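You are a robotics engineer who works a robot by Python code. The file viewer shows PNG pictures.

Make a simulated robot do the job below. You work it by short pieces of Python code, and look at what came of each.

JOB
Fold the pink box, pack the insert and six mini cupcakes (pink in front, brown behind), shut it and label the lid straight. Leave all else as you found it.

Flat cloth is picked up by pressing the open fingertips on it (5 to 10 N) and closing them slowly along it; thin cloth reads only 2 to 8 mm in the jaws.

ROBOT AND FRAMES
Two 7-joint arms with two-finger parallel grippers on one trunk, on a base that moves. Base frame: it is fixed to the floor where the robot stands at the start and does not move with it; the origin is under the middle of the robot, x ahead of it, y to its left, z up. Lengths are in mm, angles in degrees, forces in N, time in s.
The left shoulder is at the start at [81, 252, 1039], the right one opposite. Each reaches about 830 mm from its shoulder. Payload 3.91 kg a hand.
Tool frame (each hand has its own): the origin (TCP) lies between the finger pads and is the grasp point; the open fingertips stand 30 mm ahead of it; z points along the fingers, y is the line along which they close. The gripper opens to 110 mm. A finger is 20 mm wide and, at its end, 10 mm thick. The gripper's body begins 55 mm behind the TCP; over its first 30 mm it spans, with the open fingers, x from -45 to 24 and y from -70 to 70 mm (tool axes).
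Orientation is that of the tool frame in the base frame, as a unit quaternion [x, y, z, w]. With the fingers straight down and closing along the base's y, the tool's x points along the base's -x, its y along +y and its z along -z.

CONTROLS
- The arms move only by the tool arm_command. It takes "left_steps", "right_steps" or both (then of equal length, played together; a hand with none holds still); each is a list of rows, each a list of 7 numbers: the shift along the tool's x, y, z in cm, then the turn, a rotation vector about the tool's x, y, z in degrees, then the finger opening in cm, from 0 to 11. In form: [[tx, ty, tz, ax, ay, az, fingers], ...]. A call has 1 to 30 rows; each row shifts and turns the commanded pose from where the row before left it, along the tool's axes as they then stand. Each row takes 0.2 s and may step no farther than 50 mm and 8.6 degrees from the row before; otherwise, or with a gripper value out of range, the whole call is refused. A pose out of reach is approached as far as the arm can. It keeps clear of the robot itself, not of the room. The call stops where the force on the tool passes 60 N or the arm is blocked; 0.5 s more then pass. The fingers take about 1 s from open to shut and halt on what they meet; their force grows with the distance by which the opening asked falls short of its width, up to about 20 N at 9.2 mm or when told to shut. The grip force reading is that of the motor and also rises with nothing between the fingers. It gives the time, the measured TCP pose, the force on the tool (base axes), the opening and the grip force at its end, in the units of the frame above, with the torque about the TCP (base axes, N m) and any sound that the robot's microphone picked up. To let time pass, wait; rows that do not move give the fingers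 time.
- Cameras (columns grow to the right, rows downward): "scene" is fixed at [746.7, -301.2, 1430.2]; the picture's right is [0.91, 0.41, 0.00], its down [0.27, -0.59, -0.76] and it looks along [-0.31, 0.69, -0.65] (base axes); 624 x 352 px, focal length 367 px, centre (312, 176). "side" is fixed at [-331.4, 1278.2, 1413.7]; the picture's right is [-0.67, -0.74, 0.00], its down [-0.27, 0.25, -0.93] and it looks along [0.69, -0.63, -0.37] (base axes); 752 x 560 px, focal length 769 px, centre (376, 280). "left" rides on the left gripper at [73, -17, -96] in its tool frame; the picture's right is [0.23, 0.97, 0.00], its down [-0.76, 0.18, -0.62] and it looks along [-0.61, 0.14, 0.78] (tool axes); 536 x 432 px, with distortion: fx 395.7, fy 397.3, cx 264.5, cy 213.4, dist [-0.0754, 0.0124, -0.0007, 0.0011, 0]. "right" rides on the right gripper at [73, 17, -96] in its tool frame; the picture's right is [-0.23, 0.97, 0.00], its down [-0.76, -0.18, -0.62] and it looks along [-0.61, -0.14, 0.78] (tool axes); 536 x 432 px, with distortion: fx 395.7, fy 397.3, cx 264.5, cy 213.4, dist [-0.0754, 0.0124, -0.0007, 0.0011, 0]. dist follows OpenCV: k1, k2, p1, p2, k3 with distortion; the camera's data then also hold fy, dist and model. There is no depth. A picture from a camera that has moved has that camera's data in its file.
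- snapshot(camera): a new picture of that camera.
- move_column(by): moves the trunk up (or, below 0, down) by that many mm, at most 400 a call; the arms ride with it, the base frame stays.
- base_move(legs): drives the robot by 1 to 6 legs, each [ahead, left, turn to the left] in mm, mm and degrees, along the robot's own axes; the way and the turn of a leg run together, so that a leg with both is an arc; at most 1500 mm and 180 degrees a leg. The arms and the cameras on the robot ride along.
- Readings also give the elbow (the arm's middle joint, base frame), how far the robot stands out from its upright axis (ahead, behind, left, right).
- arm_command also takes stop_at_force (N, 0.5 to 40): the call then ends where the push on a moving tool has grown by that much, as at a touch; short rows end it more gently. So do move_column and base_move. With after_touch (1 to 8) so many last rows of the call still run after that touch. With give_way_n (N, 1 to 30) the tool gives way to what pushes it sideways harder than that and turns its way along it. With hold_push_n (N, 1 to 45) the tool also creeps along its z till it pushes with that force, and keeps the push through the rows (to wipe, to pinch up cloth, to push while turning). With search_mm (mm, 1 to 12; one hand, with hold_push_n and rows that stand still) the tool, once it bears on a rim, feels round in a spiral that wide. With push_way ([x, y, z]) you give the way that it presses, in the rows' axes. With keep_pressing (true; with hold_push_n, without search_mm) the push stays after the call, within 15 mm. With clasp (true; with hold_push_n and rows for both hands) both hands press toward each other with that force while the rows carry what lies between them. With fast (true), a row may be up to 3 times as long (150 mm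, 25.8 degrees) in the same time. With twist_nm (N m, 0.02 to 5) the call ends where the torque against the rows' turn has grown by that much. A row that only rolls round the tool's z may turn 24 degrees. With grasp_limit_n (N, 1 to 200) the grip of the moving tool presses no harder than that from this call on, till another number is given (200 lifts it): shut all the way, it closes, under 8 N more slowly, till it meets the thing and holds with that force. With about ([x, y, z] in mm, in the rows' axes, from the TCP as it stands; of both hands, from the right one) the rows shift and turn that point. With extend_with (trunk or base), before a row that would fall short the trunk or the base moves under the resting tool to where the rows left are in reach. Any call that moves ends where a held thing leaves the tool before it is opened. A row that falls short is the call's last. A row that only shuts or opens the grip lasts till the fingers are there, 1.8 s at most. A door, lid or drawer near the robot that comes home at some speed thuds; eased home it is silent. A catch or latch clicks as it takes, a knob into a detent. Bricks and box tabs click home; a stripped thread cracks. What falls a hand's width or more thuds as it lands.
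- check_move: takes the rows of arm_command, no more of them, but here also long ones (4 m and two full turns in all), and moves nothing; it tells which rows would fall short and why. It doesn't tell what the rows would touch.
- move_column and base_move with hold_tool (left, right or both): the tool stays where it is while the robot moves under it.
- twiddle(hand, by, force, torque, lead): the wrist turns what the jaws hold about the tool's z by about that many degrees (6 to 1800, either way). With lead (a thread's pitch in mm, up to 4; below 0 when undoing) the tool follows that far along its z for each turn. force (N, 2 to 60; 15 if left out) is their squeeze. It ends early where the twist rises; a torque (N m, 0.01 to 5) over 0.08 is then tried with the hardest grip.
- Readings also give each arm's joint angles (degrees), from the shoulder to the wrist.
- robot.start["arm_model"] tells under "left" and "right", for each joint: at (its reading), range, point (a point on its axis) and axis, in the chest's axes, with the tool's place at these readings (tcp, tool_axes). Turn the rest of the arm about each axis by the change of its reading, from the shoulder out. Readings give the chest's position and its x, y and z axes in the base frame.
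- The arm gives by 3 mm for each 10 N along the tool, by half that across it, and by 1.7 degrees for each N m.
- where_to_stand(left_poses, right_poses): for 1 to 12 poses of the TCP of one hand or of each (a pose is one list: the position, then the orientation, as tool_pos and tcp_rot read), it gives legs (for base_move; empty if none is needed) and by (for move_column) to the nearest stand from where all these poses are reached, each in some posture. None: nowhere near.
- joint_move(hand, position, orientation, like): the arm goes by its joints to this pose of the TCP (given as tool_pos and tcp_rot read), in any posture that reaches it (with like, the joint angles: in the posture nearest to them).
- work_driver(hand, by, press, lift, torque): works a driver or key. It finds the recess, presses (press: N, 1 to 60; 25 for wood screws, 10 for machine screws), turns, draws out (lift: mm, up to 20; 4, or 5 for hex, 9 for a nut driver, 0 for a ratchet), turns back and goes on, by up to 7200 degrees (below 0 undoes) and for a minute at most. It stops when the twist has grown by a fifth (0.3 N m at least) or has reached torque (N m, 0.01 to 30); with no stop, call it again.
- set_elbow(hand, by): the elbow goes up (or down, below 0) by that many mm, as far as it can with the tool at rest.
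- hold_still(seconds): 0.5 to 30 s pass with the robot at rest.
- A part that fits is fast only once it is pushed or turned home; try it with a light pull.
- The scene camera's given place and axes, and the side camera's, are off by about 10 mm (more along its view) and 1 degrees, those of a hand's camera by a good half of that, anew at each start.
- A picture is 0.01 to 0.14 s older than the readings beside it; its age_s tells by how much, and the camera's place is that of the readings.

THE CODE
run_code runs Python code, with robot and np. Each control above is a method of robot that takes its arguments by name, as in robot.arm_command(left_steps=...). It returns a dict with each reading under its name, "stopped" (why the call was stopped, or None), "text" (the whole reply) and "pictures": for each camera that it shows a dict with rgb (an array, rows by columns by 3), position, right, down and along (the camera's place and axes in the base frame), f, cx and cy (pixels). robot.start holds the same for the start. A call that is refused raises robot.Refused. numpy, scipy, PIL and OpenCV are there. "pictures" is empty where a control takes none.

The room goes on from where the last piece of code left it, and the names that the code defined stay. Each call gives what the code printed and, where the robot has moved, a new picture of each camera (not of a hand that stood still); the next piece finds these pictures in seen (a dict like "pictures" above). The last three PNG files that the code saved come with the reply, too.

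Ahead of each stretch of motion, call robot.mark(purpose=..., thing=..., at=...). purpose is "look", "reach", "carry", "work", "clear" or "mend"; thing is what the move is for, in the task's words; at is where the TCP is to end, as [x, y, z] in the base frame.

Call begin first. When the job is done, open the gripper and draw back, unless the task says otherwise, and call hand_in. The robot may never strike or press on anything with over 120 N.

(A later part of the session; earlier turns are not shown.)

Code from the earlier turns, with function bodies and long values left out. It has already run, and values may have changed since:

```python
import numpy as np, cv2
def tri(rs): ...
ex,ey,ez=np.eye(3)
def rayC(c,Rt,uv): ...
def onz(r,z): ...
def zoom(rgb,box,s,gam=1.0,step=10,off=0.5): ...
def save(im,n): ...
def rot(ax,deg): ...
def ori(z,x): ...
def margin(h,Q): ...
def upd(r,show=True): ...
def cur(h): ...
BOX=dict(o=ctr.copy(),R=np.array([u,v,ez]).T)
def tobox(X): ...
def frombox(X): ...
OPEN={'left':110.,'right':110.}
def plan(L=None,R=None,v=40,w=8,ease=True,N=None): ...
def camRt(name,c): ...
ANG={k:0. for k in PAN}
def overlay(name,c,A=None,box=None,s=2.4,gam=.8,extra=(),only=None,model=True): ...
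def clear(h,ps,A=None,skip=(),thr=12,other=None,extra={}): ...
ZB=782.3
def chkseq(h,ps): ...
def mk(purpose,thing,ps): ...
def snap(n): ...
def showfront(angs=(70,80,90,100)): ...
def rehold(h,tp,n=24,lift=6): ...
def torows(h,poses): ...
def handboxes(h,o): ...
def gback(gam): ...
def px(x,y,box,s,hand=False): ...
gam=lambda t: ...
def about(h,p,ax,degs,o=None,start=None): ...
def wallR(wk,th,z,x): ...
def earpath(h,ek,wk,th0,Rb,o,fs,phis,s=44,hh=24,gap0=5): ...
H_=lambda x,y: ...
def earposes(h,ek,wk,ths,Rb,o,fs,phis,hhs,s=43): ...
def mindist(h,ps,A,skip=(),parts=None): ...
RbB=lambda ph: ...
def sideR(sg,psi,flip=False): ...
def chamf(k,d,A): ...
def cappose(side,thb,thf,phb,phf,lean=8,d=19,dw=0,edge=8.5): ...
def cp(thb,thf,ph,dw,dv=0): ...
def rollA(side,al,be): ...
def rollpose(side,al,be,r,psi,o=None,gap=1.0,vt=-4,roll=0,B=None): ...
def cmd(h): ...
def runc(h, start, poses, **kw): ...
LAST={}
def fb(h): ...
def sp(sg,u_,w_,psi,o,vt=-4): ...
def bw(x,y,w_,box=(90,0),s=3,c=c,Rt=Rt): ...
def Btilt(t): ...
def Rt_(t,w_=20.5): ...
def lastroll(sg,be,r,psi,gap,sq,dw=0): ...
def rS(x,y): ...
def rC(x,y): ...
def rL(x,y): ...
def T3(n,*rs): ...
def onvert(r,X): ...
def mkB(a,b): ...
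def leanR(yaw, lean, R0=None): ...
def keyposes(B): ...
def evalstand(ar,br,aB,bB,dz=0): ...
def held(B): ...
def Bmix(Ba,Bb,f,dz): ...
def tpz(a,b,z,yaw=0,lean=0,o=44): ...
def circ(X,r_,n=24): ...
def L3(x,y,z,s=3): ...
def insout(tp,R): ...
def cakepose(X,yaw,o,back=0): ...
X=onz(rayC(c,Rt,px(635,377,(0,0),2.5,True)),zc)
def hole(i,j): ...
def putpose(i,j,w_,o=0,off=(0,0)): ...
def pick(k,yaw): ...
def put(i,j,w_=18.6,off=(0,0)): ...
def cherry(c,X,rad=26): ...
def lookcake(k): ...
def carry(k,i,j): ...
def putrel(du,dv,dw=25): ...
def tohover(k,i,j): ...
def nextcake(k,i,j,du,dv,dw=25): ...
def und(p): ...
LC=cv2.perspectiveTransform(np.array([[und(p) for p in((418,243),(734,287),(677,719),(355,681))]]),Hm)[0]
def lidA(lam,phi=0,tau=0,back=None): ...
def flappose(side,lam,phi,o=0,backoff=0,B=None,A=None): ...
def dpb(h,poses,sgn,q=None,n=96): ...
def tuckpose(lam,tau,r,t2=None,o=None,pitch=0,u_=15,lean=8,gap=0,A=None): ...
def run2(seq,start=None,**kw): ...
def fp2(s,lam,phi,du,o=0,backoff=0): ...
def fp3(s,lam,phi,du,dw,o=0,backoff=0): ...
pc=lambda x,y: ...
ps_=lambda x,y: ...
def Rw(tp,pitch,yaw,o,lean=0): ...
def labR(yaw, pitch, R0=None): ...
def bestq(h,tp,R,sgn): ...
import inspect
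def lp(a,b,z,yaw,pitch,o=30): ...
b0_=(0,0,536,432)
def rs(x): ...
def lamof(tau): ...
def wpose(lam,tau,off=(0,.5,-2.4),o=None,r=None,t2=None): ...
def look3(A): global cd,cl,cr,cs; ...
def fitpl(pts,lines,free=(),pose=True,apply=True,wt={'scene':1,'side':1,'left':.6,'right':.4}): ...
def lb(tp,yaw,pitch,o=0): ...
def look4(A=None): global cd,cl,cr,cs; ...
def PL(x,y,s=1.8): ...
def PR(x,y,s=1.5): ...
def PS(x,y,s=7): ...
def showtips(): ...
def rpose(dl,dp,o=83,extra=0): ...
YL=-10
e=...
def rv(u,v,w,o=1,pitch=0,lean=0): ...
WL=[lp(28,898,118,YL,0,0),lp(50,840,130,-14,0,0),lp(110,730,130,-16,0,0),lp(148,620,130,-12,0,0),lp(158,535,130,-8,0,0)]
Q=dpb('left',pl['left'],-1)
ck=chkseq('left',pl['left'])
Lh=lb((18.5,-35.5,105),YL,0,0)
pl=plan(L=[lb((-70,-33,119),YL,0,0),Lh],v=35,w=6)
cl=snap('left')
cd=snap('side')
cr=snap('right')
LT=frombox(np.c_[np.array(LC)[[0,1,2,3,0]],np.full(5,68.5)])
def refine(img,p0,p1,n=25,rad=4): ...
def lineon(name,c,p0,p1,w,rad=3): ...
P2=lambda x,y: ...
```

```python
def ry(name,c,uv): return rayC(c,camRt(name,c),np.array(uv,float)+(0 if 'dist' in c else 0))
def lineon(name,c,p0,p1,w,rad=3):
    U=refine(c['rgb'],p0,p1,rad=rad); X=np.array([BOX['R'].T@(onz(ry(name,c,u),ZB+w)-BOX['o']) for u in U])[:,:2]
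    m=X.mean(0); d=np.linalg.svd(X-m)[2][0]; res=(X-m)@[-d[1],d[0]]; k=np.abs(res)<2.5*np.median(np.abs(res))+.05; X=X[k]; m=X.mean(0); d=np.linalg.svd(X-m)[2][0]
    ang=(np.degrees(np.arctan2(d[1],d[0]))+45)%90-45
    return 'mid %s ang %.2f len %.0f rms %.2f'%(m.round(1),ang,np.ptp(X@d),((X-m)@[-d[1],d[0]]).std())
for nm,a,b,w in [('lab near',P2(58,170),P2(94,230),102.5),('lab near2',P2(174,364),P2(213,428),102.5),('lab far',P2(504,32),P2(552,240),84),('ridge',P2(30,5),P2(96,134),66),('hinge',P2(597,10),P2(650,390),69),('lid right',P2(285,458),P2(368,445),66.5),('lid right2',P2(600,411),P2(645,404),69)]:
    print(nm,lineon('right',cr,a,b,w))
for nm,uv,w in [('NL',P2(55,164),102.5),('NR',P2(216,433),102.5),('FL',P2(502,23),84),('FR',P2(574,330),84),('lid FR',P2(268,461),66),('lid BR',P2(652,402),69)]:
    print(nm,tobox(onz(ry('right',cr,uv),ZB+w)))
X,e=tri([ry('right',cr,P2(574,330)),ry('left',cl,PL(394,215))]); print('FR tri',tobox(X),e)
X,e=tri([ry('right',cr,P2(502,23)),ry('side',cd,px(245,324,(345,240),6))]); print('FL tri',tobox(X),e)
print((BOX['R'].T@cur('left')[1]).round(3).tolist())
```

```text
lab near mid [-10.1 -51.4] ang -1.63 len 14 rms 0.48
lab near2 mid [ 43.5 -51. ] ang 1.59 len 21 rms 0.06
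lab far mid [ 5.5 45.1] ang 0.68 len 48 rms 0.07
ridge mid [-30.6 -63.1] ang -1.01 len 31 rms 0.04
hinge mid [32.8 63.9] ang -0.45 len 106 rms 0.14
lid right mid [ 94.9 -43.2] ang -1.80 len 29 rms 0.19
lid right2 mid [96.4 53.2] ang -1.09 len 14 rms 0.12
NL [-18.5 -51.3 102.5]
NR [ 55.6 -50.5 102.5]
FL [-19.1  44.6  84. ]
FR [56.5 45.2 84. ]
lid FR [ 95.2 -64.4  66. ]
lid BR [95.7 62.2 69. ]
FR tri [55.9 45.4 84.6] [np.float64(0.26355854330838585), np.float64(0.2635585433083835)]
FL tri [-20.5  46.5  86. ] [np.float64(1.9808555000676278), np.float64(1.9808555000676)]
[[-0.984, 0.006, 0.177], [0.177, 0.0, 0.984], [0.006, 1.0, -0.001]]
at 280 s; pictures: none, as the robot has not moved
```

```python
Y2=YL-0.9
def lb2(u,v,w,pitch,o=0): return (frombox((u,v,w)),BOX['R']@rot(ez,-0.7)@rot(ex,-pitch)@rot(ez,Y2+0.7)@ori((0,1,0),(-1,0,0)),o)
seqL=[lb2(17.6,-32.5,101,0),lb2(17.2,-30,95.5,0),lb2(17.2,-29.5,91,0),lb2(17.2,-29.8,88.5,.5),lb2(17.2,-31.5,86,2),lb2(17.2,-33.2,83.5,4),lb2(17.2,-34.4,81.5,6)]
seqR=[rv(19,38+5*f,135-54*f,1) for f in (.05,.15,.3,.5,.7,.9,1)]
print(clear('right',seqR[-1],ANG,thr=5,other=seqL[-1]),clear('left',(seqL[-1][0]-[0,0,2.5],seqL[-1][1],0),ANG,thr=8,other=seqR[-1]))
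mk('carry','label',seqL[-1])
r=run2({'left':seqL,'right':seqR},start=dict(LAST),still=1)
cs=snap('scene'); cl=snap('left'); cd=snap('side'); cr=snap('right')
save(overlay('right',cr,ANG,s=2,only=('lid',),extra=[LT]),'a.png')
save(overlay('left',cl,ANG,s=1.8,model=False),'b.png')
save(zoom(cd['rgb'],(345,240,505,380),6,step=10,off=0),'c.png')
```

```text
[] ['fin-/front 1', 'fin-/lid -0', 'fin-/tuck 1']
t 281.8 stopped: None
  left tip [555.4 318.1 860.3] box [ 16.8 -32.8  78. ] F [-0.2, -0.1, 0.3] M [-0.01, 0.02, 0.0] w 0.3 19.1 q [57, 13, -79, 105, -48, -75, -8]
  right tip [625.8 345.2 861.4] box [17.5 42.7 79.1] F [0.0, 0.5, 0.5] M [0.0, -0.02, -0.01] w 0.0 16.0 q [123, 4, -118, 63, -69, 70, -40]
  > left joints allow a turn about the tool's z of: [230.0, -180.0]
  > right joints allow a turn about the tool's z of: [220.0, -130.0]
   left Fbox [ 0.  -0.2  0.3] Mv -0.00 psi -61.7
   right Fbox [-0.5  0.2  0.5] Mv -0.01 psi 0.2
at 282 s; pictures: scene, right, left, side, a.png, b.png, c.png
```

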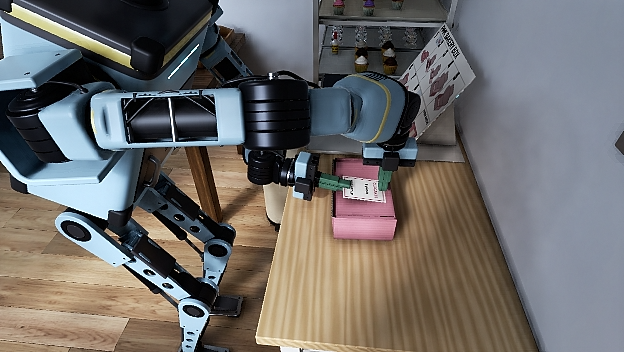

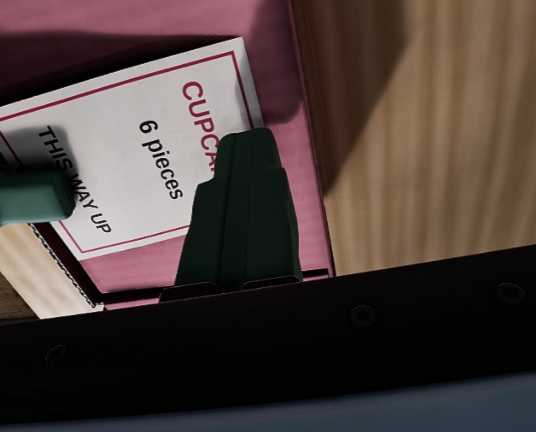

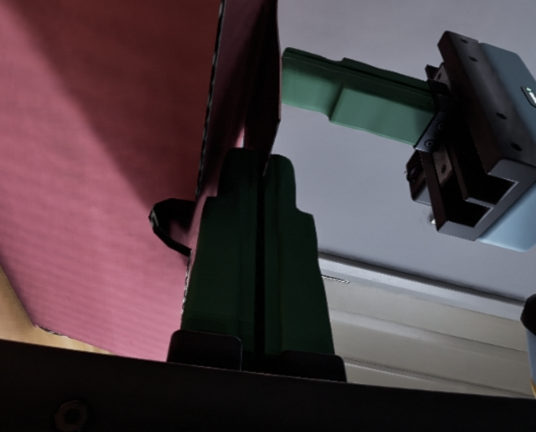

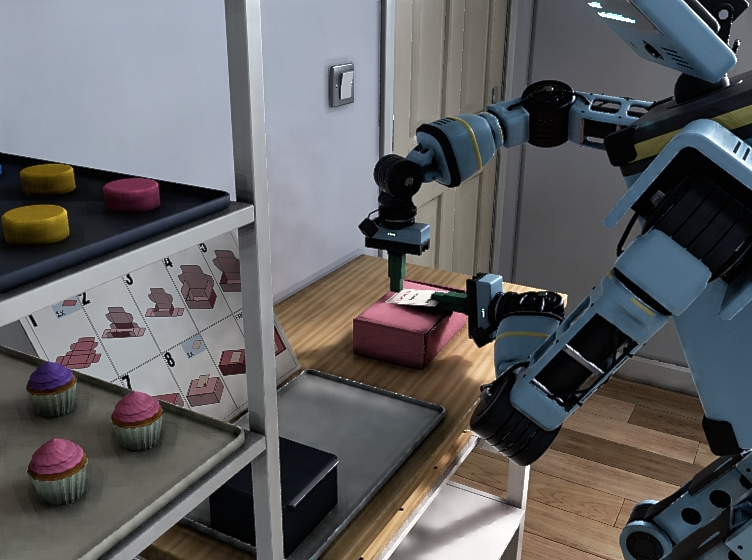

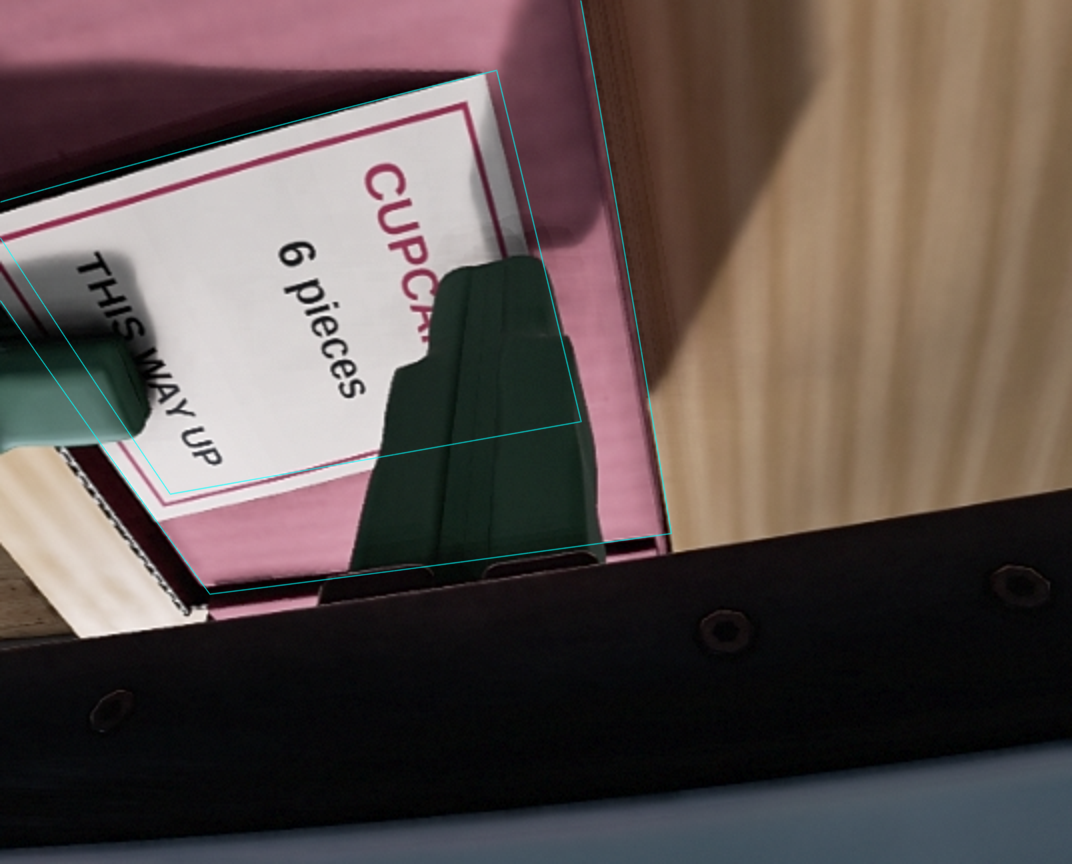

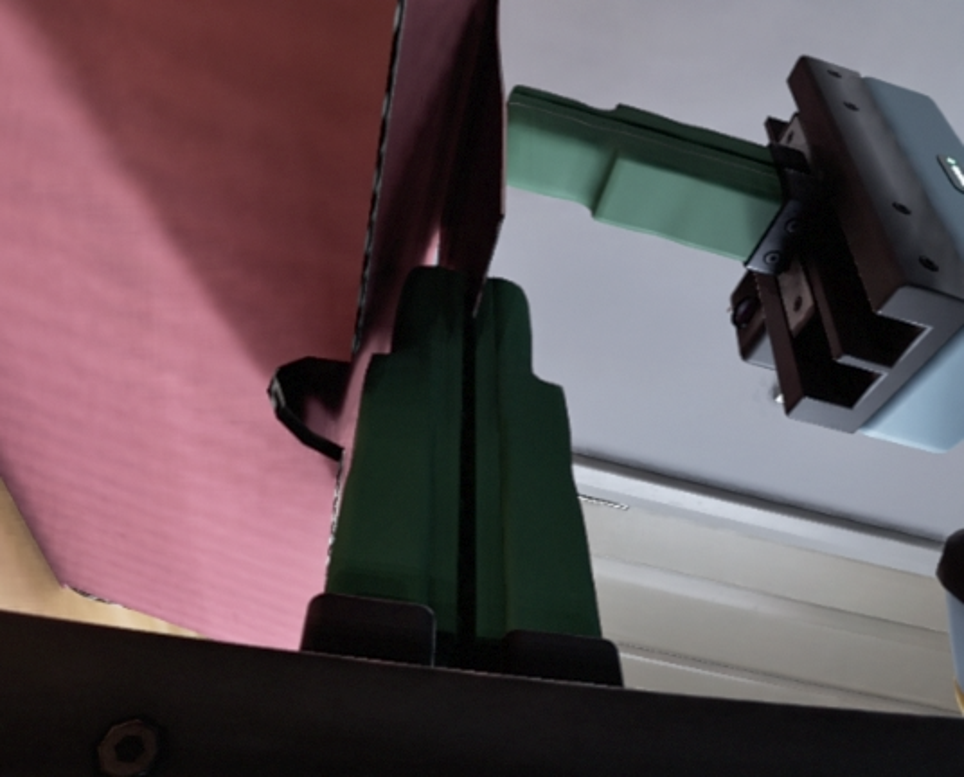

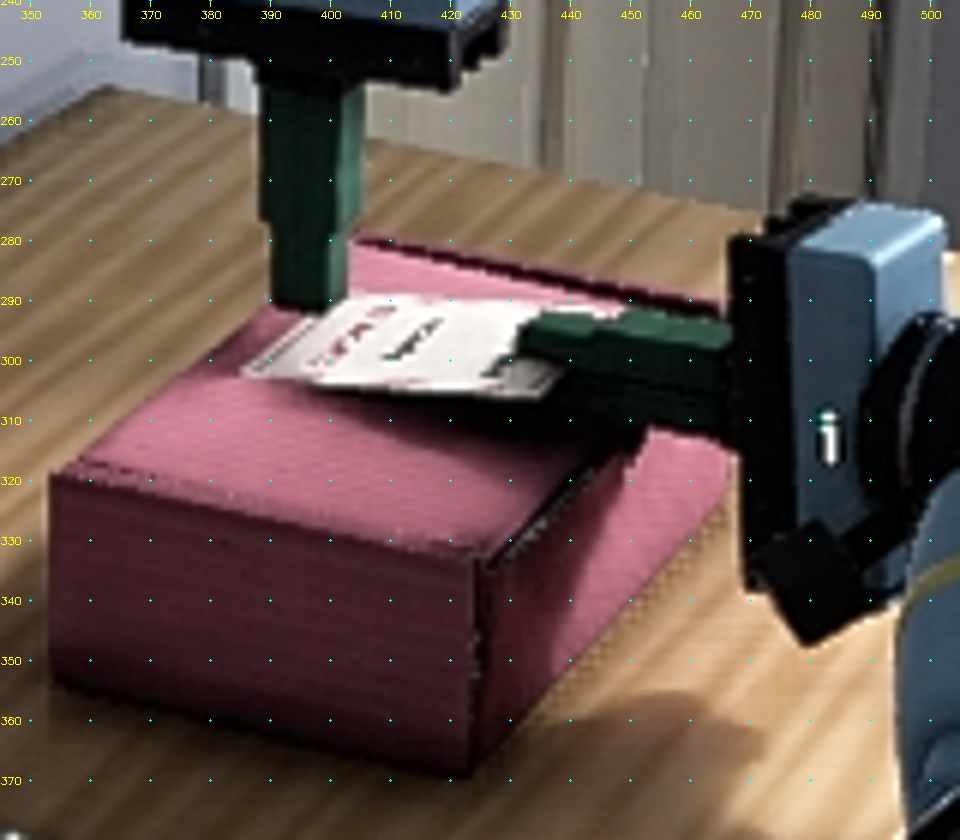

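```python
for nm,a,b,w in [('lab far',P2(487,82),P2(527,245),68.8),('lab near',P2(108,446),P2(155,516),79),('hinge',P2(576,10),P2(655,525),69),('ridge',P2(168,530),P2(203,580),66),('lid right',P2(218,584),P2(348,569),66.5),('lid right2',P2(606,542),P2(650,537),69)]:
    print(nm,lineon('right',cr,a,b,w))
for nm,uv,w in [('NR',P2(159,521),79),('FL',P2(485,72),68.8),('lid FR',P2(208,586),66),('lid BR',P2(657,536),69)]:
    print(nm,tobox(onz(ry('right',cr,uv),ZB+w)))
R_=BOX['R'].T@cur('left')[1]; print('hand yaw',np.degrees(np.arctan2(-R_[0,2],R_[1,2])))
```

```text
lab far mid [-2.7 48.9] ang -0.26 len 30 rms 0.04
lab near mid [ 44.3 -50.2] ang -0.94 len 21 rms 0.04
hinge mid [26.9 64.9] ang -0.89 len 117 rms 0.17
ridge mid [ 81.6 -62. ] ang -1.13 len 20 rms 0.03
lid right mid [ 94.1 -35.9] ang -2.90 len 36 rms 0.18
lid right2 mid [95.9 55.7] ang -2.08 len 11 rms 0.13
NR [ 56.5 -49.3  79. ]
FL [-18.9  49.1  68.8]
lid FR [ 93.6 -60.5  66. ]
lid BR [96.2 63.  69. ]
hand yaw -10.797280481013585
at 282 s; pictures: none, as the robot has not moved
```

```python
seqR=[rv(19,41.5,w,1) for w in (76,72,69,66.5)]
mk('work','label',seqR[-1])
r=run2({'right':seqR},start={'right':LAST['right']},still=2)
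cr=snap('right'); cl=snap('left')
save(overlay('right',cr,ANG,s=1.6,only=('lid',),extra=[LT]),'a.png')
save(overlay('left',cl,ANG,s=1.6,model=False),'b.png')
```

```text
t 283.0 stopped: None
  left tip [555.8 318.1 860.2] box [ 16.9 -32.4  77.9] F [1.9, 0.4, -0.3] M [0.0, 0.04, -0.01] w 0.3 19.2 q [57, 13, -79, 105, -48, -75, -8]
  right tip [624.9 343.8 851.8] box [18.4 41.3 69.5] F [-0.8, -1.3, 11.5] M [-0.07, -0.03, 0.04] w 0.0 15.8 q [122, 4, -118, 63, -70, 69, -40]
  > right joints allow a turn about the tool's z of: [220.0, -130.0]
   right Fbox [ 0.9 -1.2 11.5] Mv -0.08 psi 0.1
at 283 s; pictures: scene, right, side, a.png, b.png
```

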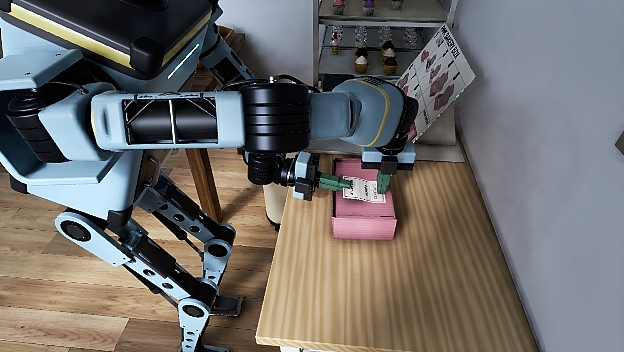

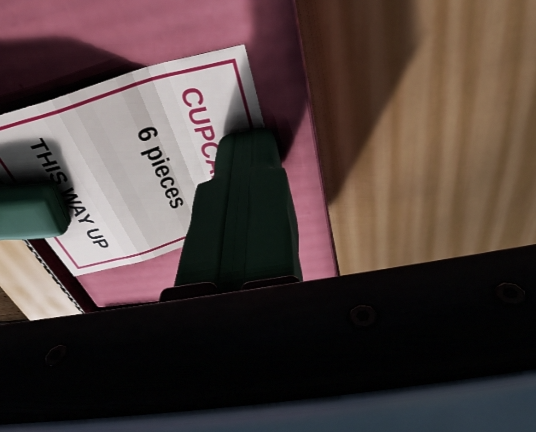

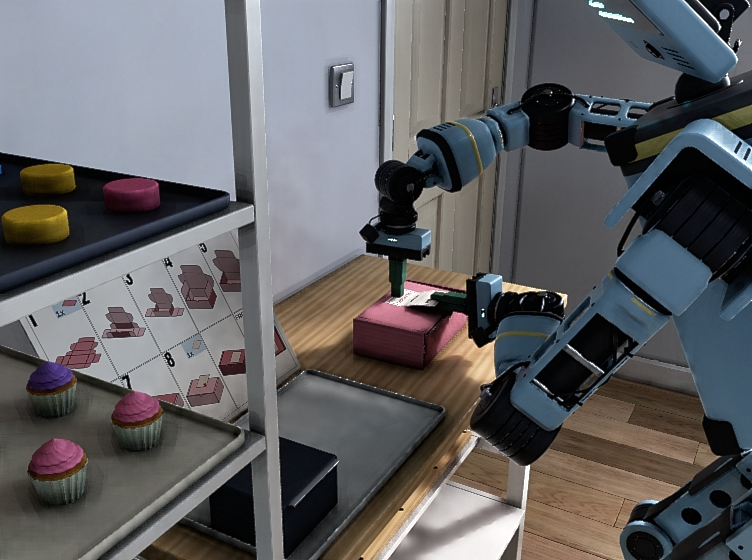

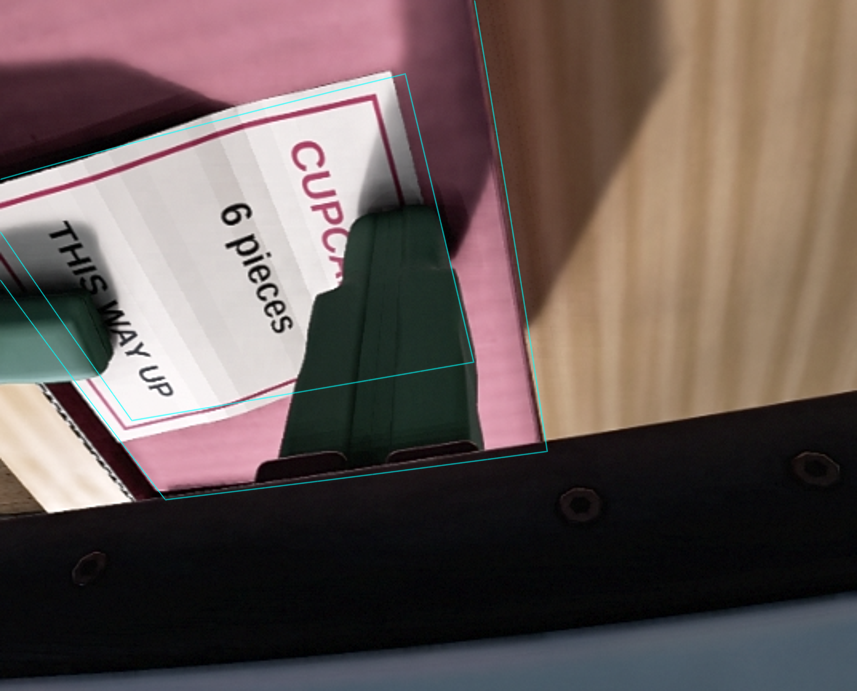

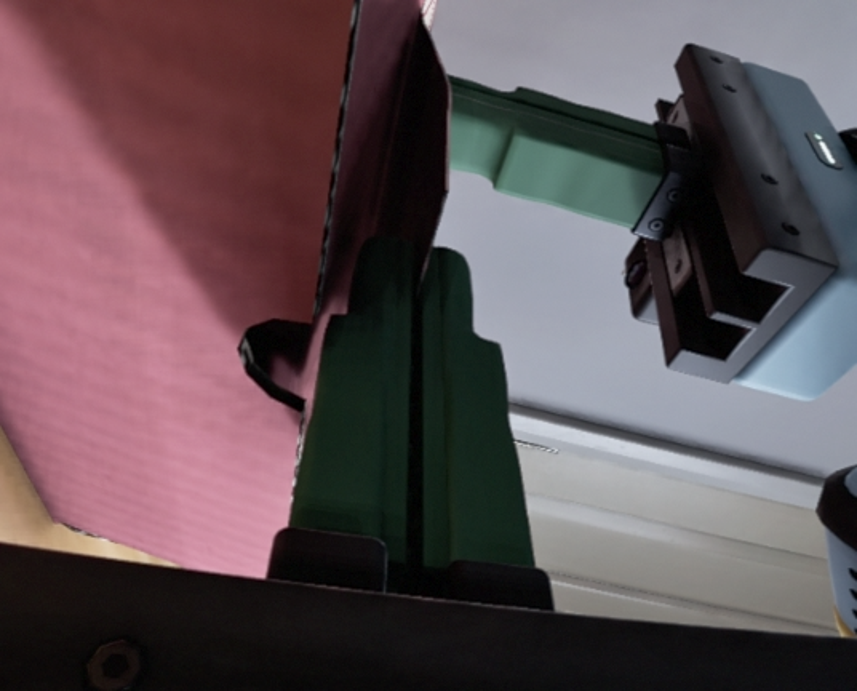

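```python
seqL=[lb2(17.2,-34.4,83.5,6,5),lb2(17.2,-35,85.5,6,9),lb2(16.5,-42,86,6,9),lb2(15,-54,86.5,6,9),lb2(13,-70,87,6,9),lb2(11,-86,87,6,9)]
mk('clear','label',seqL[-1])
r=run2({'left':seqL},start={'left':LAST['left']},still=2); fb('right')
cr=snap('right'); cl=snap('left'); cd=snap('side')
save(overlay('right',cr,ANG,s=1.8,only=('lid',),extra=[LT]),'a.png')
save(overlay('left',cl,ANG,s=1.6,model=False),'b.png')
save(zoom(cd['rgb'],(345,240,505,380),6,step=10,off=0),'c.png')
```

```text
t 284.9 stopped: None
  left tip [503.6 307.2 866.5] box [  7.9 -84.9  84.2] F [0.3, 0.3, -0.1] M [-0.02, 0.01, 0.02] w 8.7 0.0 q [53, 14, -83, 113, -52, -81, -11]
  right tip [624.8 343.9 851.8] box [18.2 41.2 69.5] F [-0.8, -0.3, 10.0] M [-0.02, 0.01, -0.01] w 0.0 15.4 q [122, 4, -118, 63, -70, 69, -40]
  > left joints allow a turn about the tool's z of: [230.0, -200.0]
   left Fbox [-0.2  0.4 -0.1] Mv -0.01 psi -61.4
   right Fbox [-0.  -0.9 10. ] Mv -0.01 psi 0.1
at 285 s; pictures: scene, left, side, a.png, b.png, c.png
```

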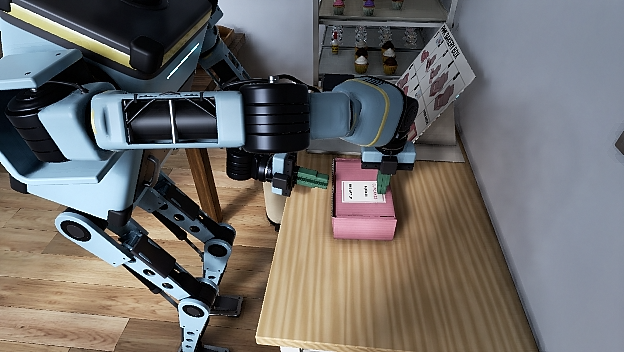

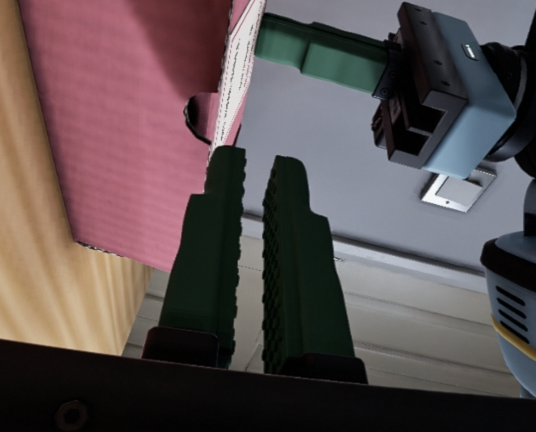

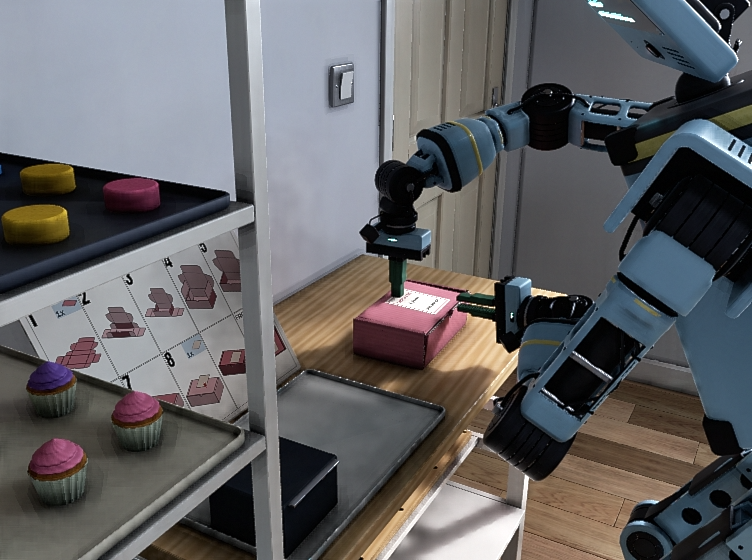

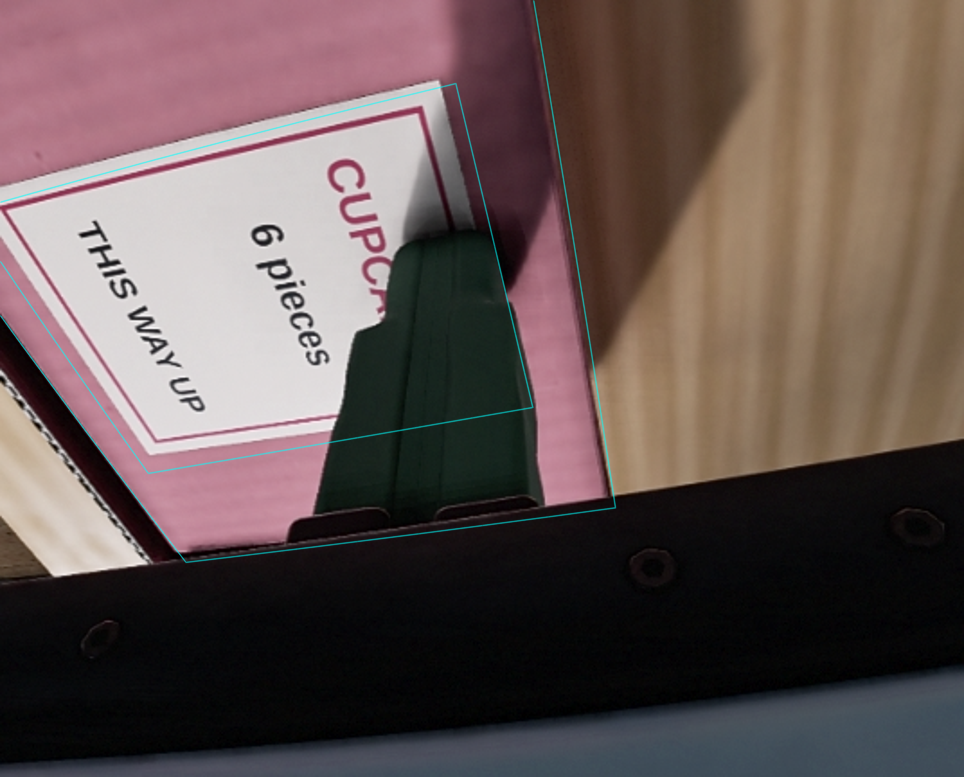

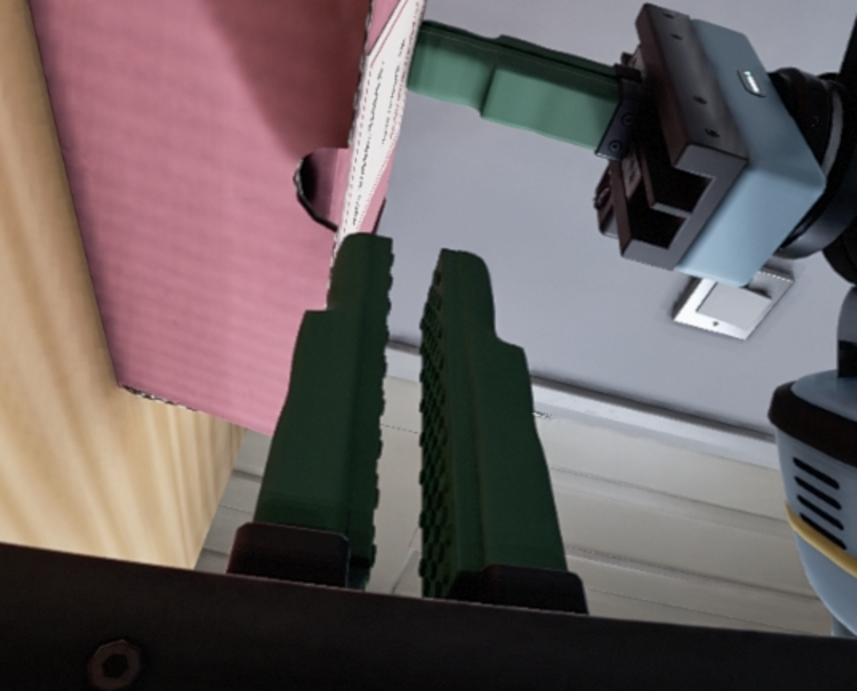

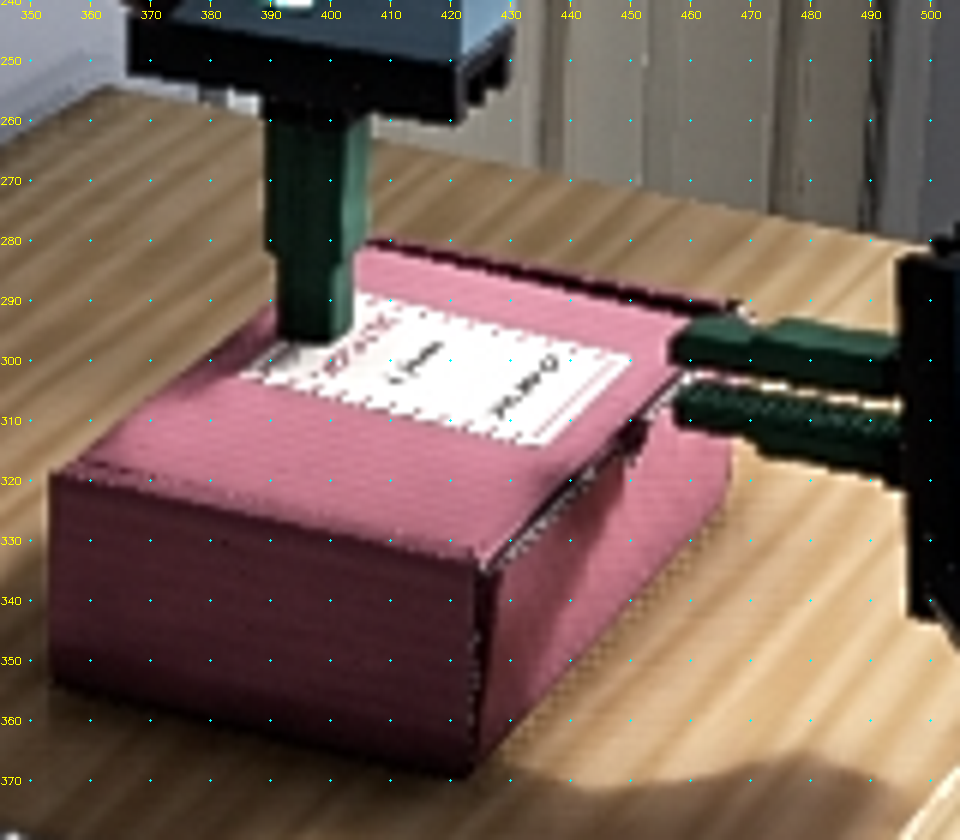

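```python
Ls=lb2(22,-80.5,56,13,9)
wipe=[rv(18.5,41.5-88*f,68.3-2*f,1) for f in np.linspace(0,1,10)[1:]]
print(clear('left',(Ls[0]+BOX['R']@[0,1,-3],Ls[1],9),ANG,thr=10,other=wipe[-1]),clear('right',wipe[-1],ANG,thr=3,other=Ls))
seqL=[lb2(14,-86.5,79,8,9),lb2(18,-86,68,10.5,9),lb2(21,-84.5,59,12.5,9),Ls]
print(chkseq('left',seqL),chkseq('right',wipe))
mk('reach','front wall of the box',Ls)
r=run2({'left':seqL},start={'left':LAST['left']},still=1)
cd=snap('side'); cl=snap('left')
save(zoom(cd['rgb'],(345,240,525,400),5,step=10,off=0),'c.png')
```

```text
['tip+/front 1', 'tip+/other 18'] ['tip+/lid -1', 'tip-/other 18']
every row is in reach every row is in reach
t 286.1 stopped: None
  left tip [512.1 298.9 836.5] box [ 18.7 -80.1  54.2] F [-0.9, -0.3, 0.3] M [0.01, -0.03, 0.03] w 8.6 0.1 q [52, 12, -80, 109, -46, -80, -11]
  right tip [624.9 343.9 851.8] box [18.3 41.3 69.5] F [-1.3, -0.7, 9.6] M [-0.07, -0.01, -0.01] w 0.0 15.7 q [122, 4, -118, 63, -70, 69, -40]
  > left joints allow a turn about the tool's z of: [230.0, -160.0]
   left Fbox [-0.1 -0.9  0.3] Mv -0.00 psi -40.2
at 286 s; pictures: scene, left, side, c.png
```

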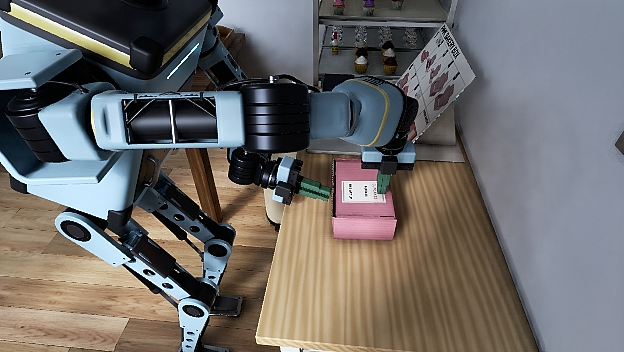

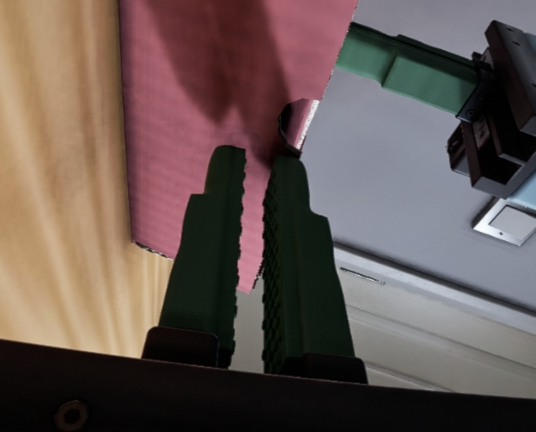

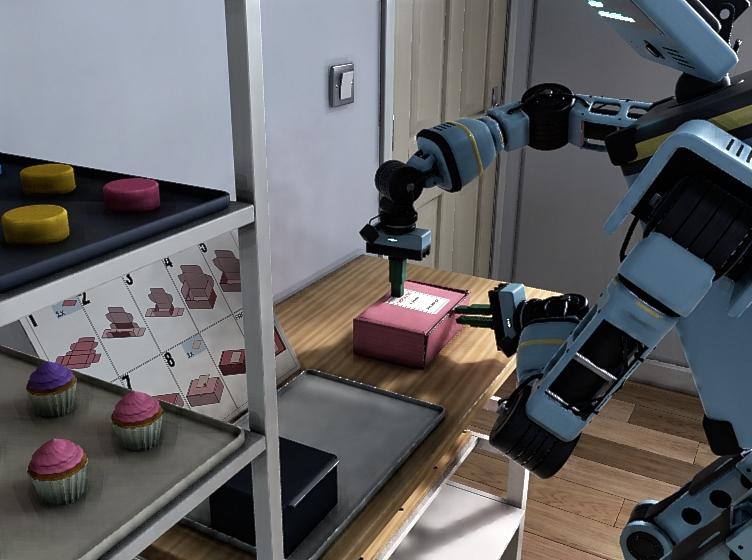

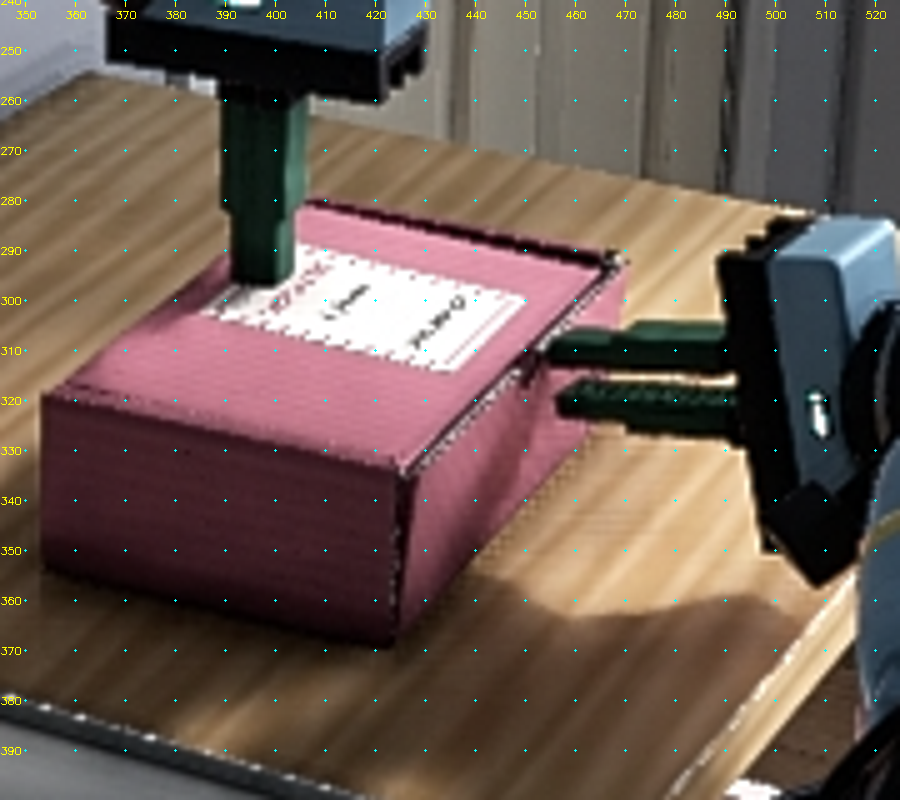

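```python
def wiperows(d,n):
    R_=cur('right')[1]; dv=R_.T@(BOX['R']@np.array([0,-d/n,-0.022*d/n]))/10
    return [[*map(float,dv),0,0,0,OPEN['right']/10]]*n
mk('work','label',wipe[-1])
r=upd(robot.arm_command(right_steps=wiperows(32,4),hold_push_n=6)); fb('right'); fb('left')
cr=snap('right'); cd=snap('side')
save(overlay('right',cr,ANG,s=1.8,only=('lid',),extra=[LT]),'a.png')
save(zoom(cd['rgb'],(345,240,525,400),5,step=10,off=0),'c.png')
```

```text
t 287.4 stopped: None
  left tip [512.  298.8 836.9] box [ 18.8 -80.2  54.6] F [-2.5, -1.7, 0.9] M [0.02, -0.08, -0.01] w 8.8 0.0 q [52, 12, -80, 110, -46, -80, -11]
  right tip [595.6 333.2 851.2] box [17.5 10.1 68.9] F [2.9, 1.2, 4.6] M [0.03, -0.14, 0.01] w 0.0 15.5 q [124, 8, -119, 74, -72, 66, -32]
  > right joints allow a turn about the tool's z of: [210.0, -140.0]
   right Fbox [-0.1  3.1  4.6] Mv -0.02 psi 0.3
   left Fbox [ 0.7 -2.9  0.9] Mv -0.01 psi -40.2
at 287 s; pictures: scene, right, side, a.png, c.png
```

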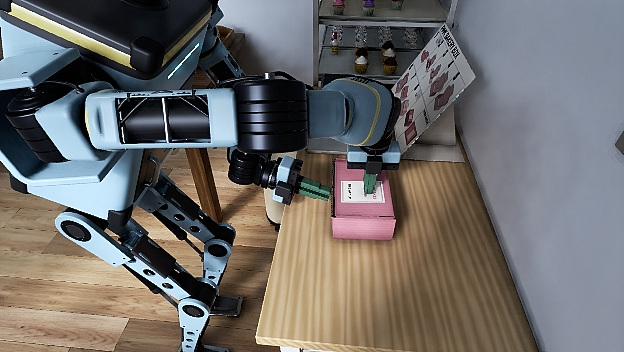

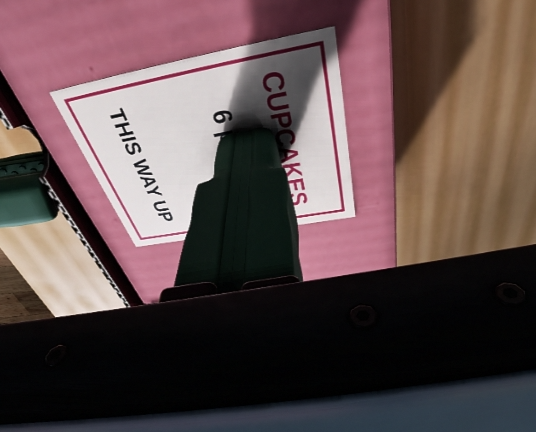

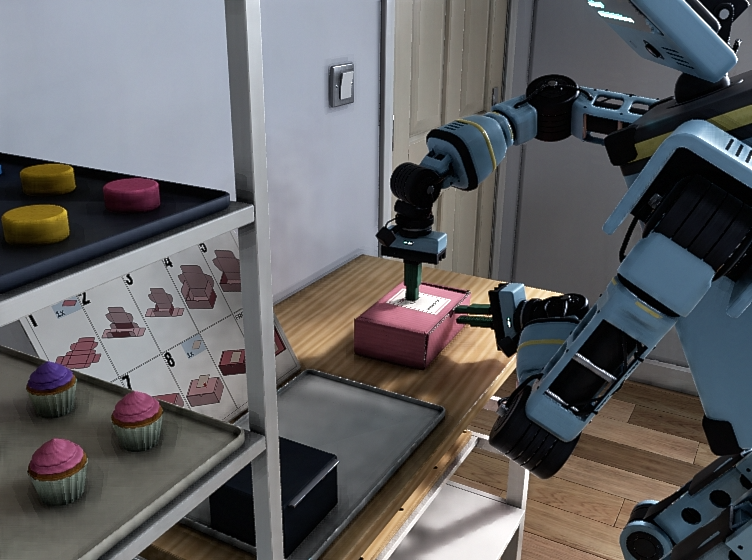

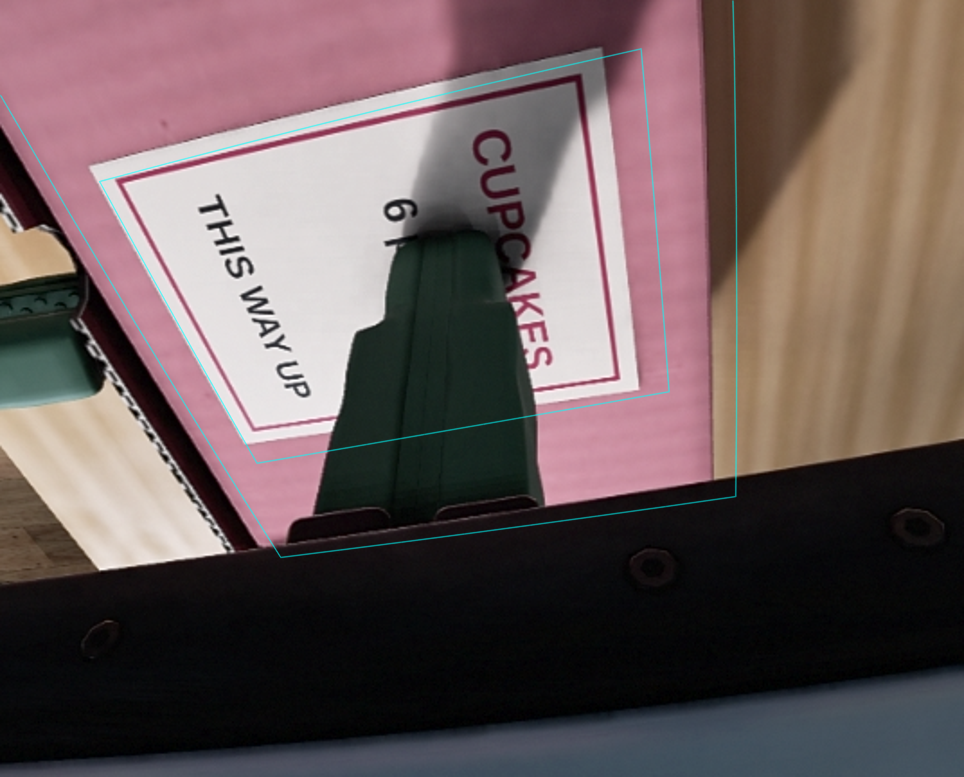

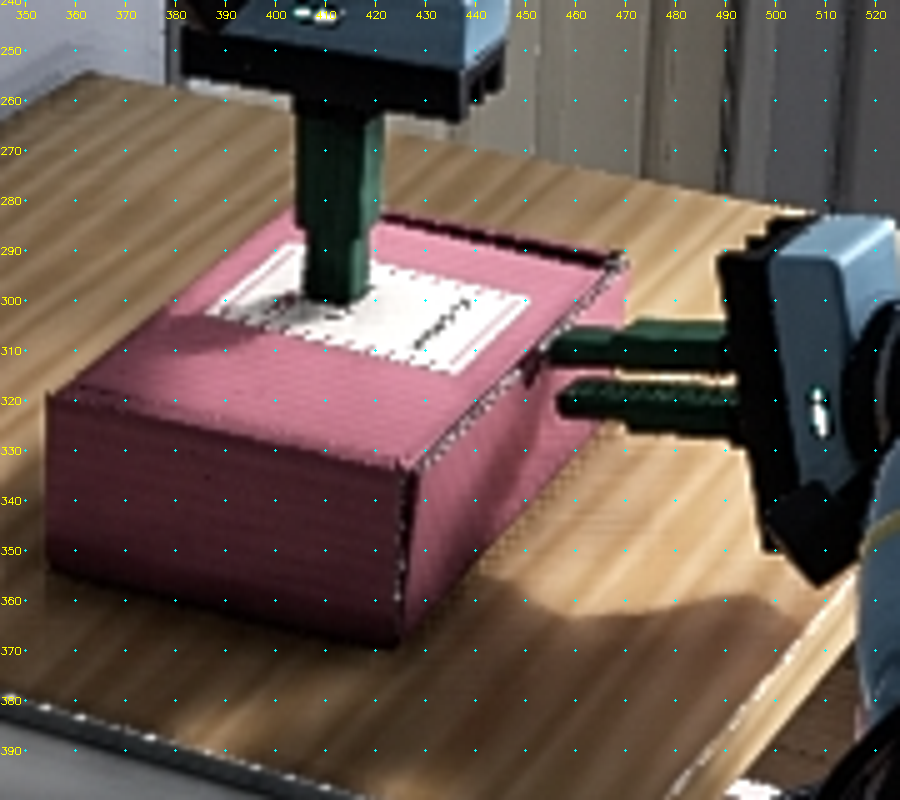

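```python
mk('work','label',rv(17.5,-49,67))
r=upd(robot.arm_command(right_steps=wiperows(59,7),hold_push_n=6)); fb('right'); fb('left')
cr=snap('right'); cd=snap('side')
save(overlay('right',cr,ANG,s=1.8,model=False),'a.png')
save(zoom(cd['rgb'],(345,240,525,400),5,step=10,off=0),'c.png')
```

```text
t 289.2 stopped: None
  left tip [512.1 298.9 836.8] box [ 18.7 -80.1  54.5] F [-1.7, -2.0, 1.6] M [0.0, -0.07, -0.03] w 9.0 0.6 q [52, 12, -80, 109, -46, -80, -11]
  right tip [541.  310.6 846.6] box [ 18.5 -48.9  64.3] F [2.3, 1.5, 3.3] M [0.07, -0.11, 0.0] w 0.0 15.5 q [128, 12, -121, 90, -76, 62, -21]
  > right joints allow a turn about the tool's z of: [210.0, -150.0]
   right Fbox [-0.6  2.7  3.3] Mv 0.02 psi 0.3
   left Fbox [ 1.2 -2.3  1.6] Mv -0.03 psi -40.5
at 289 s; pictures: scene, right, side, a.png, c.png
```

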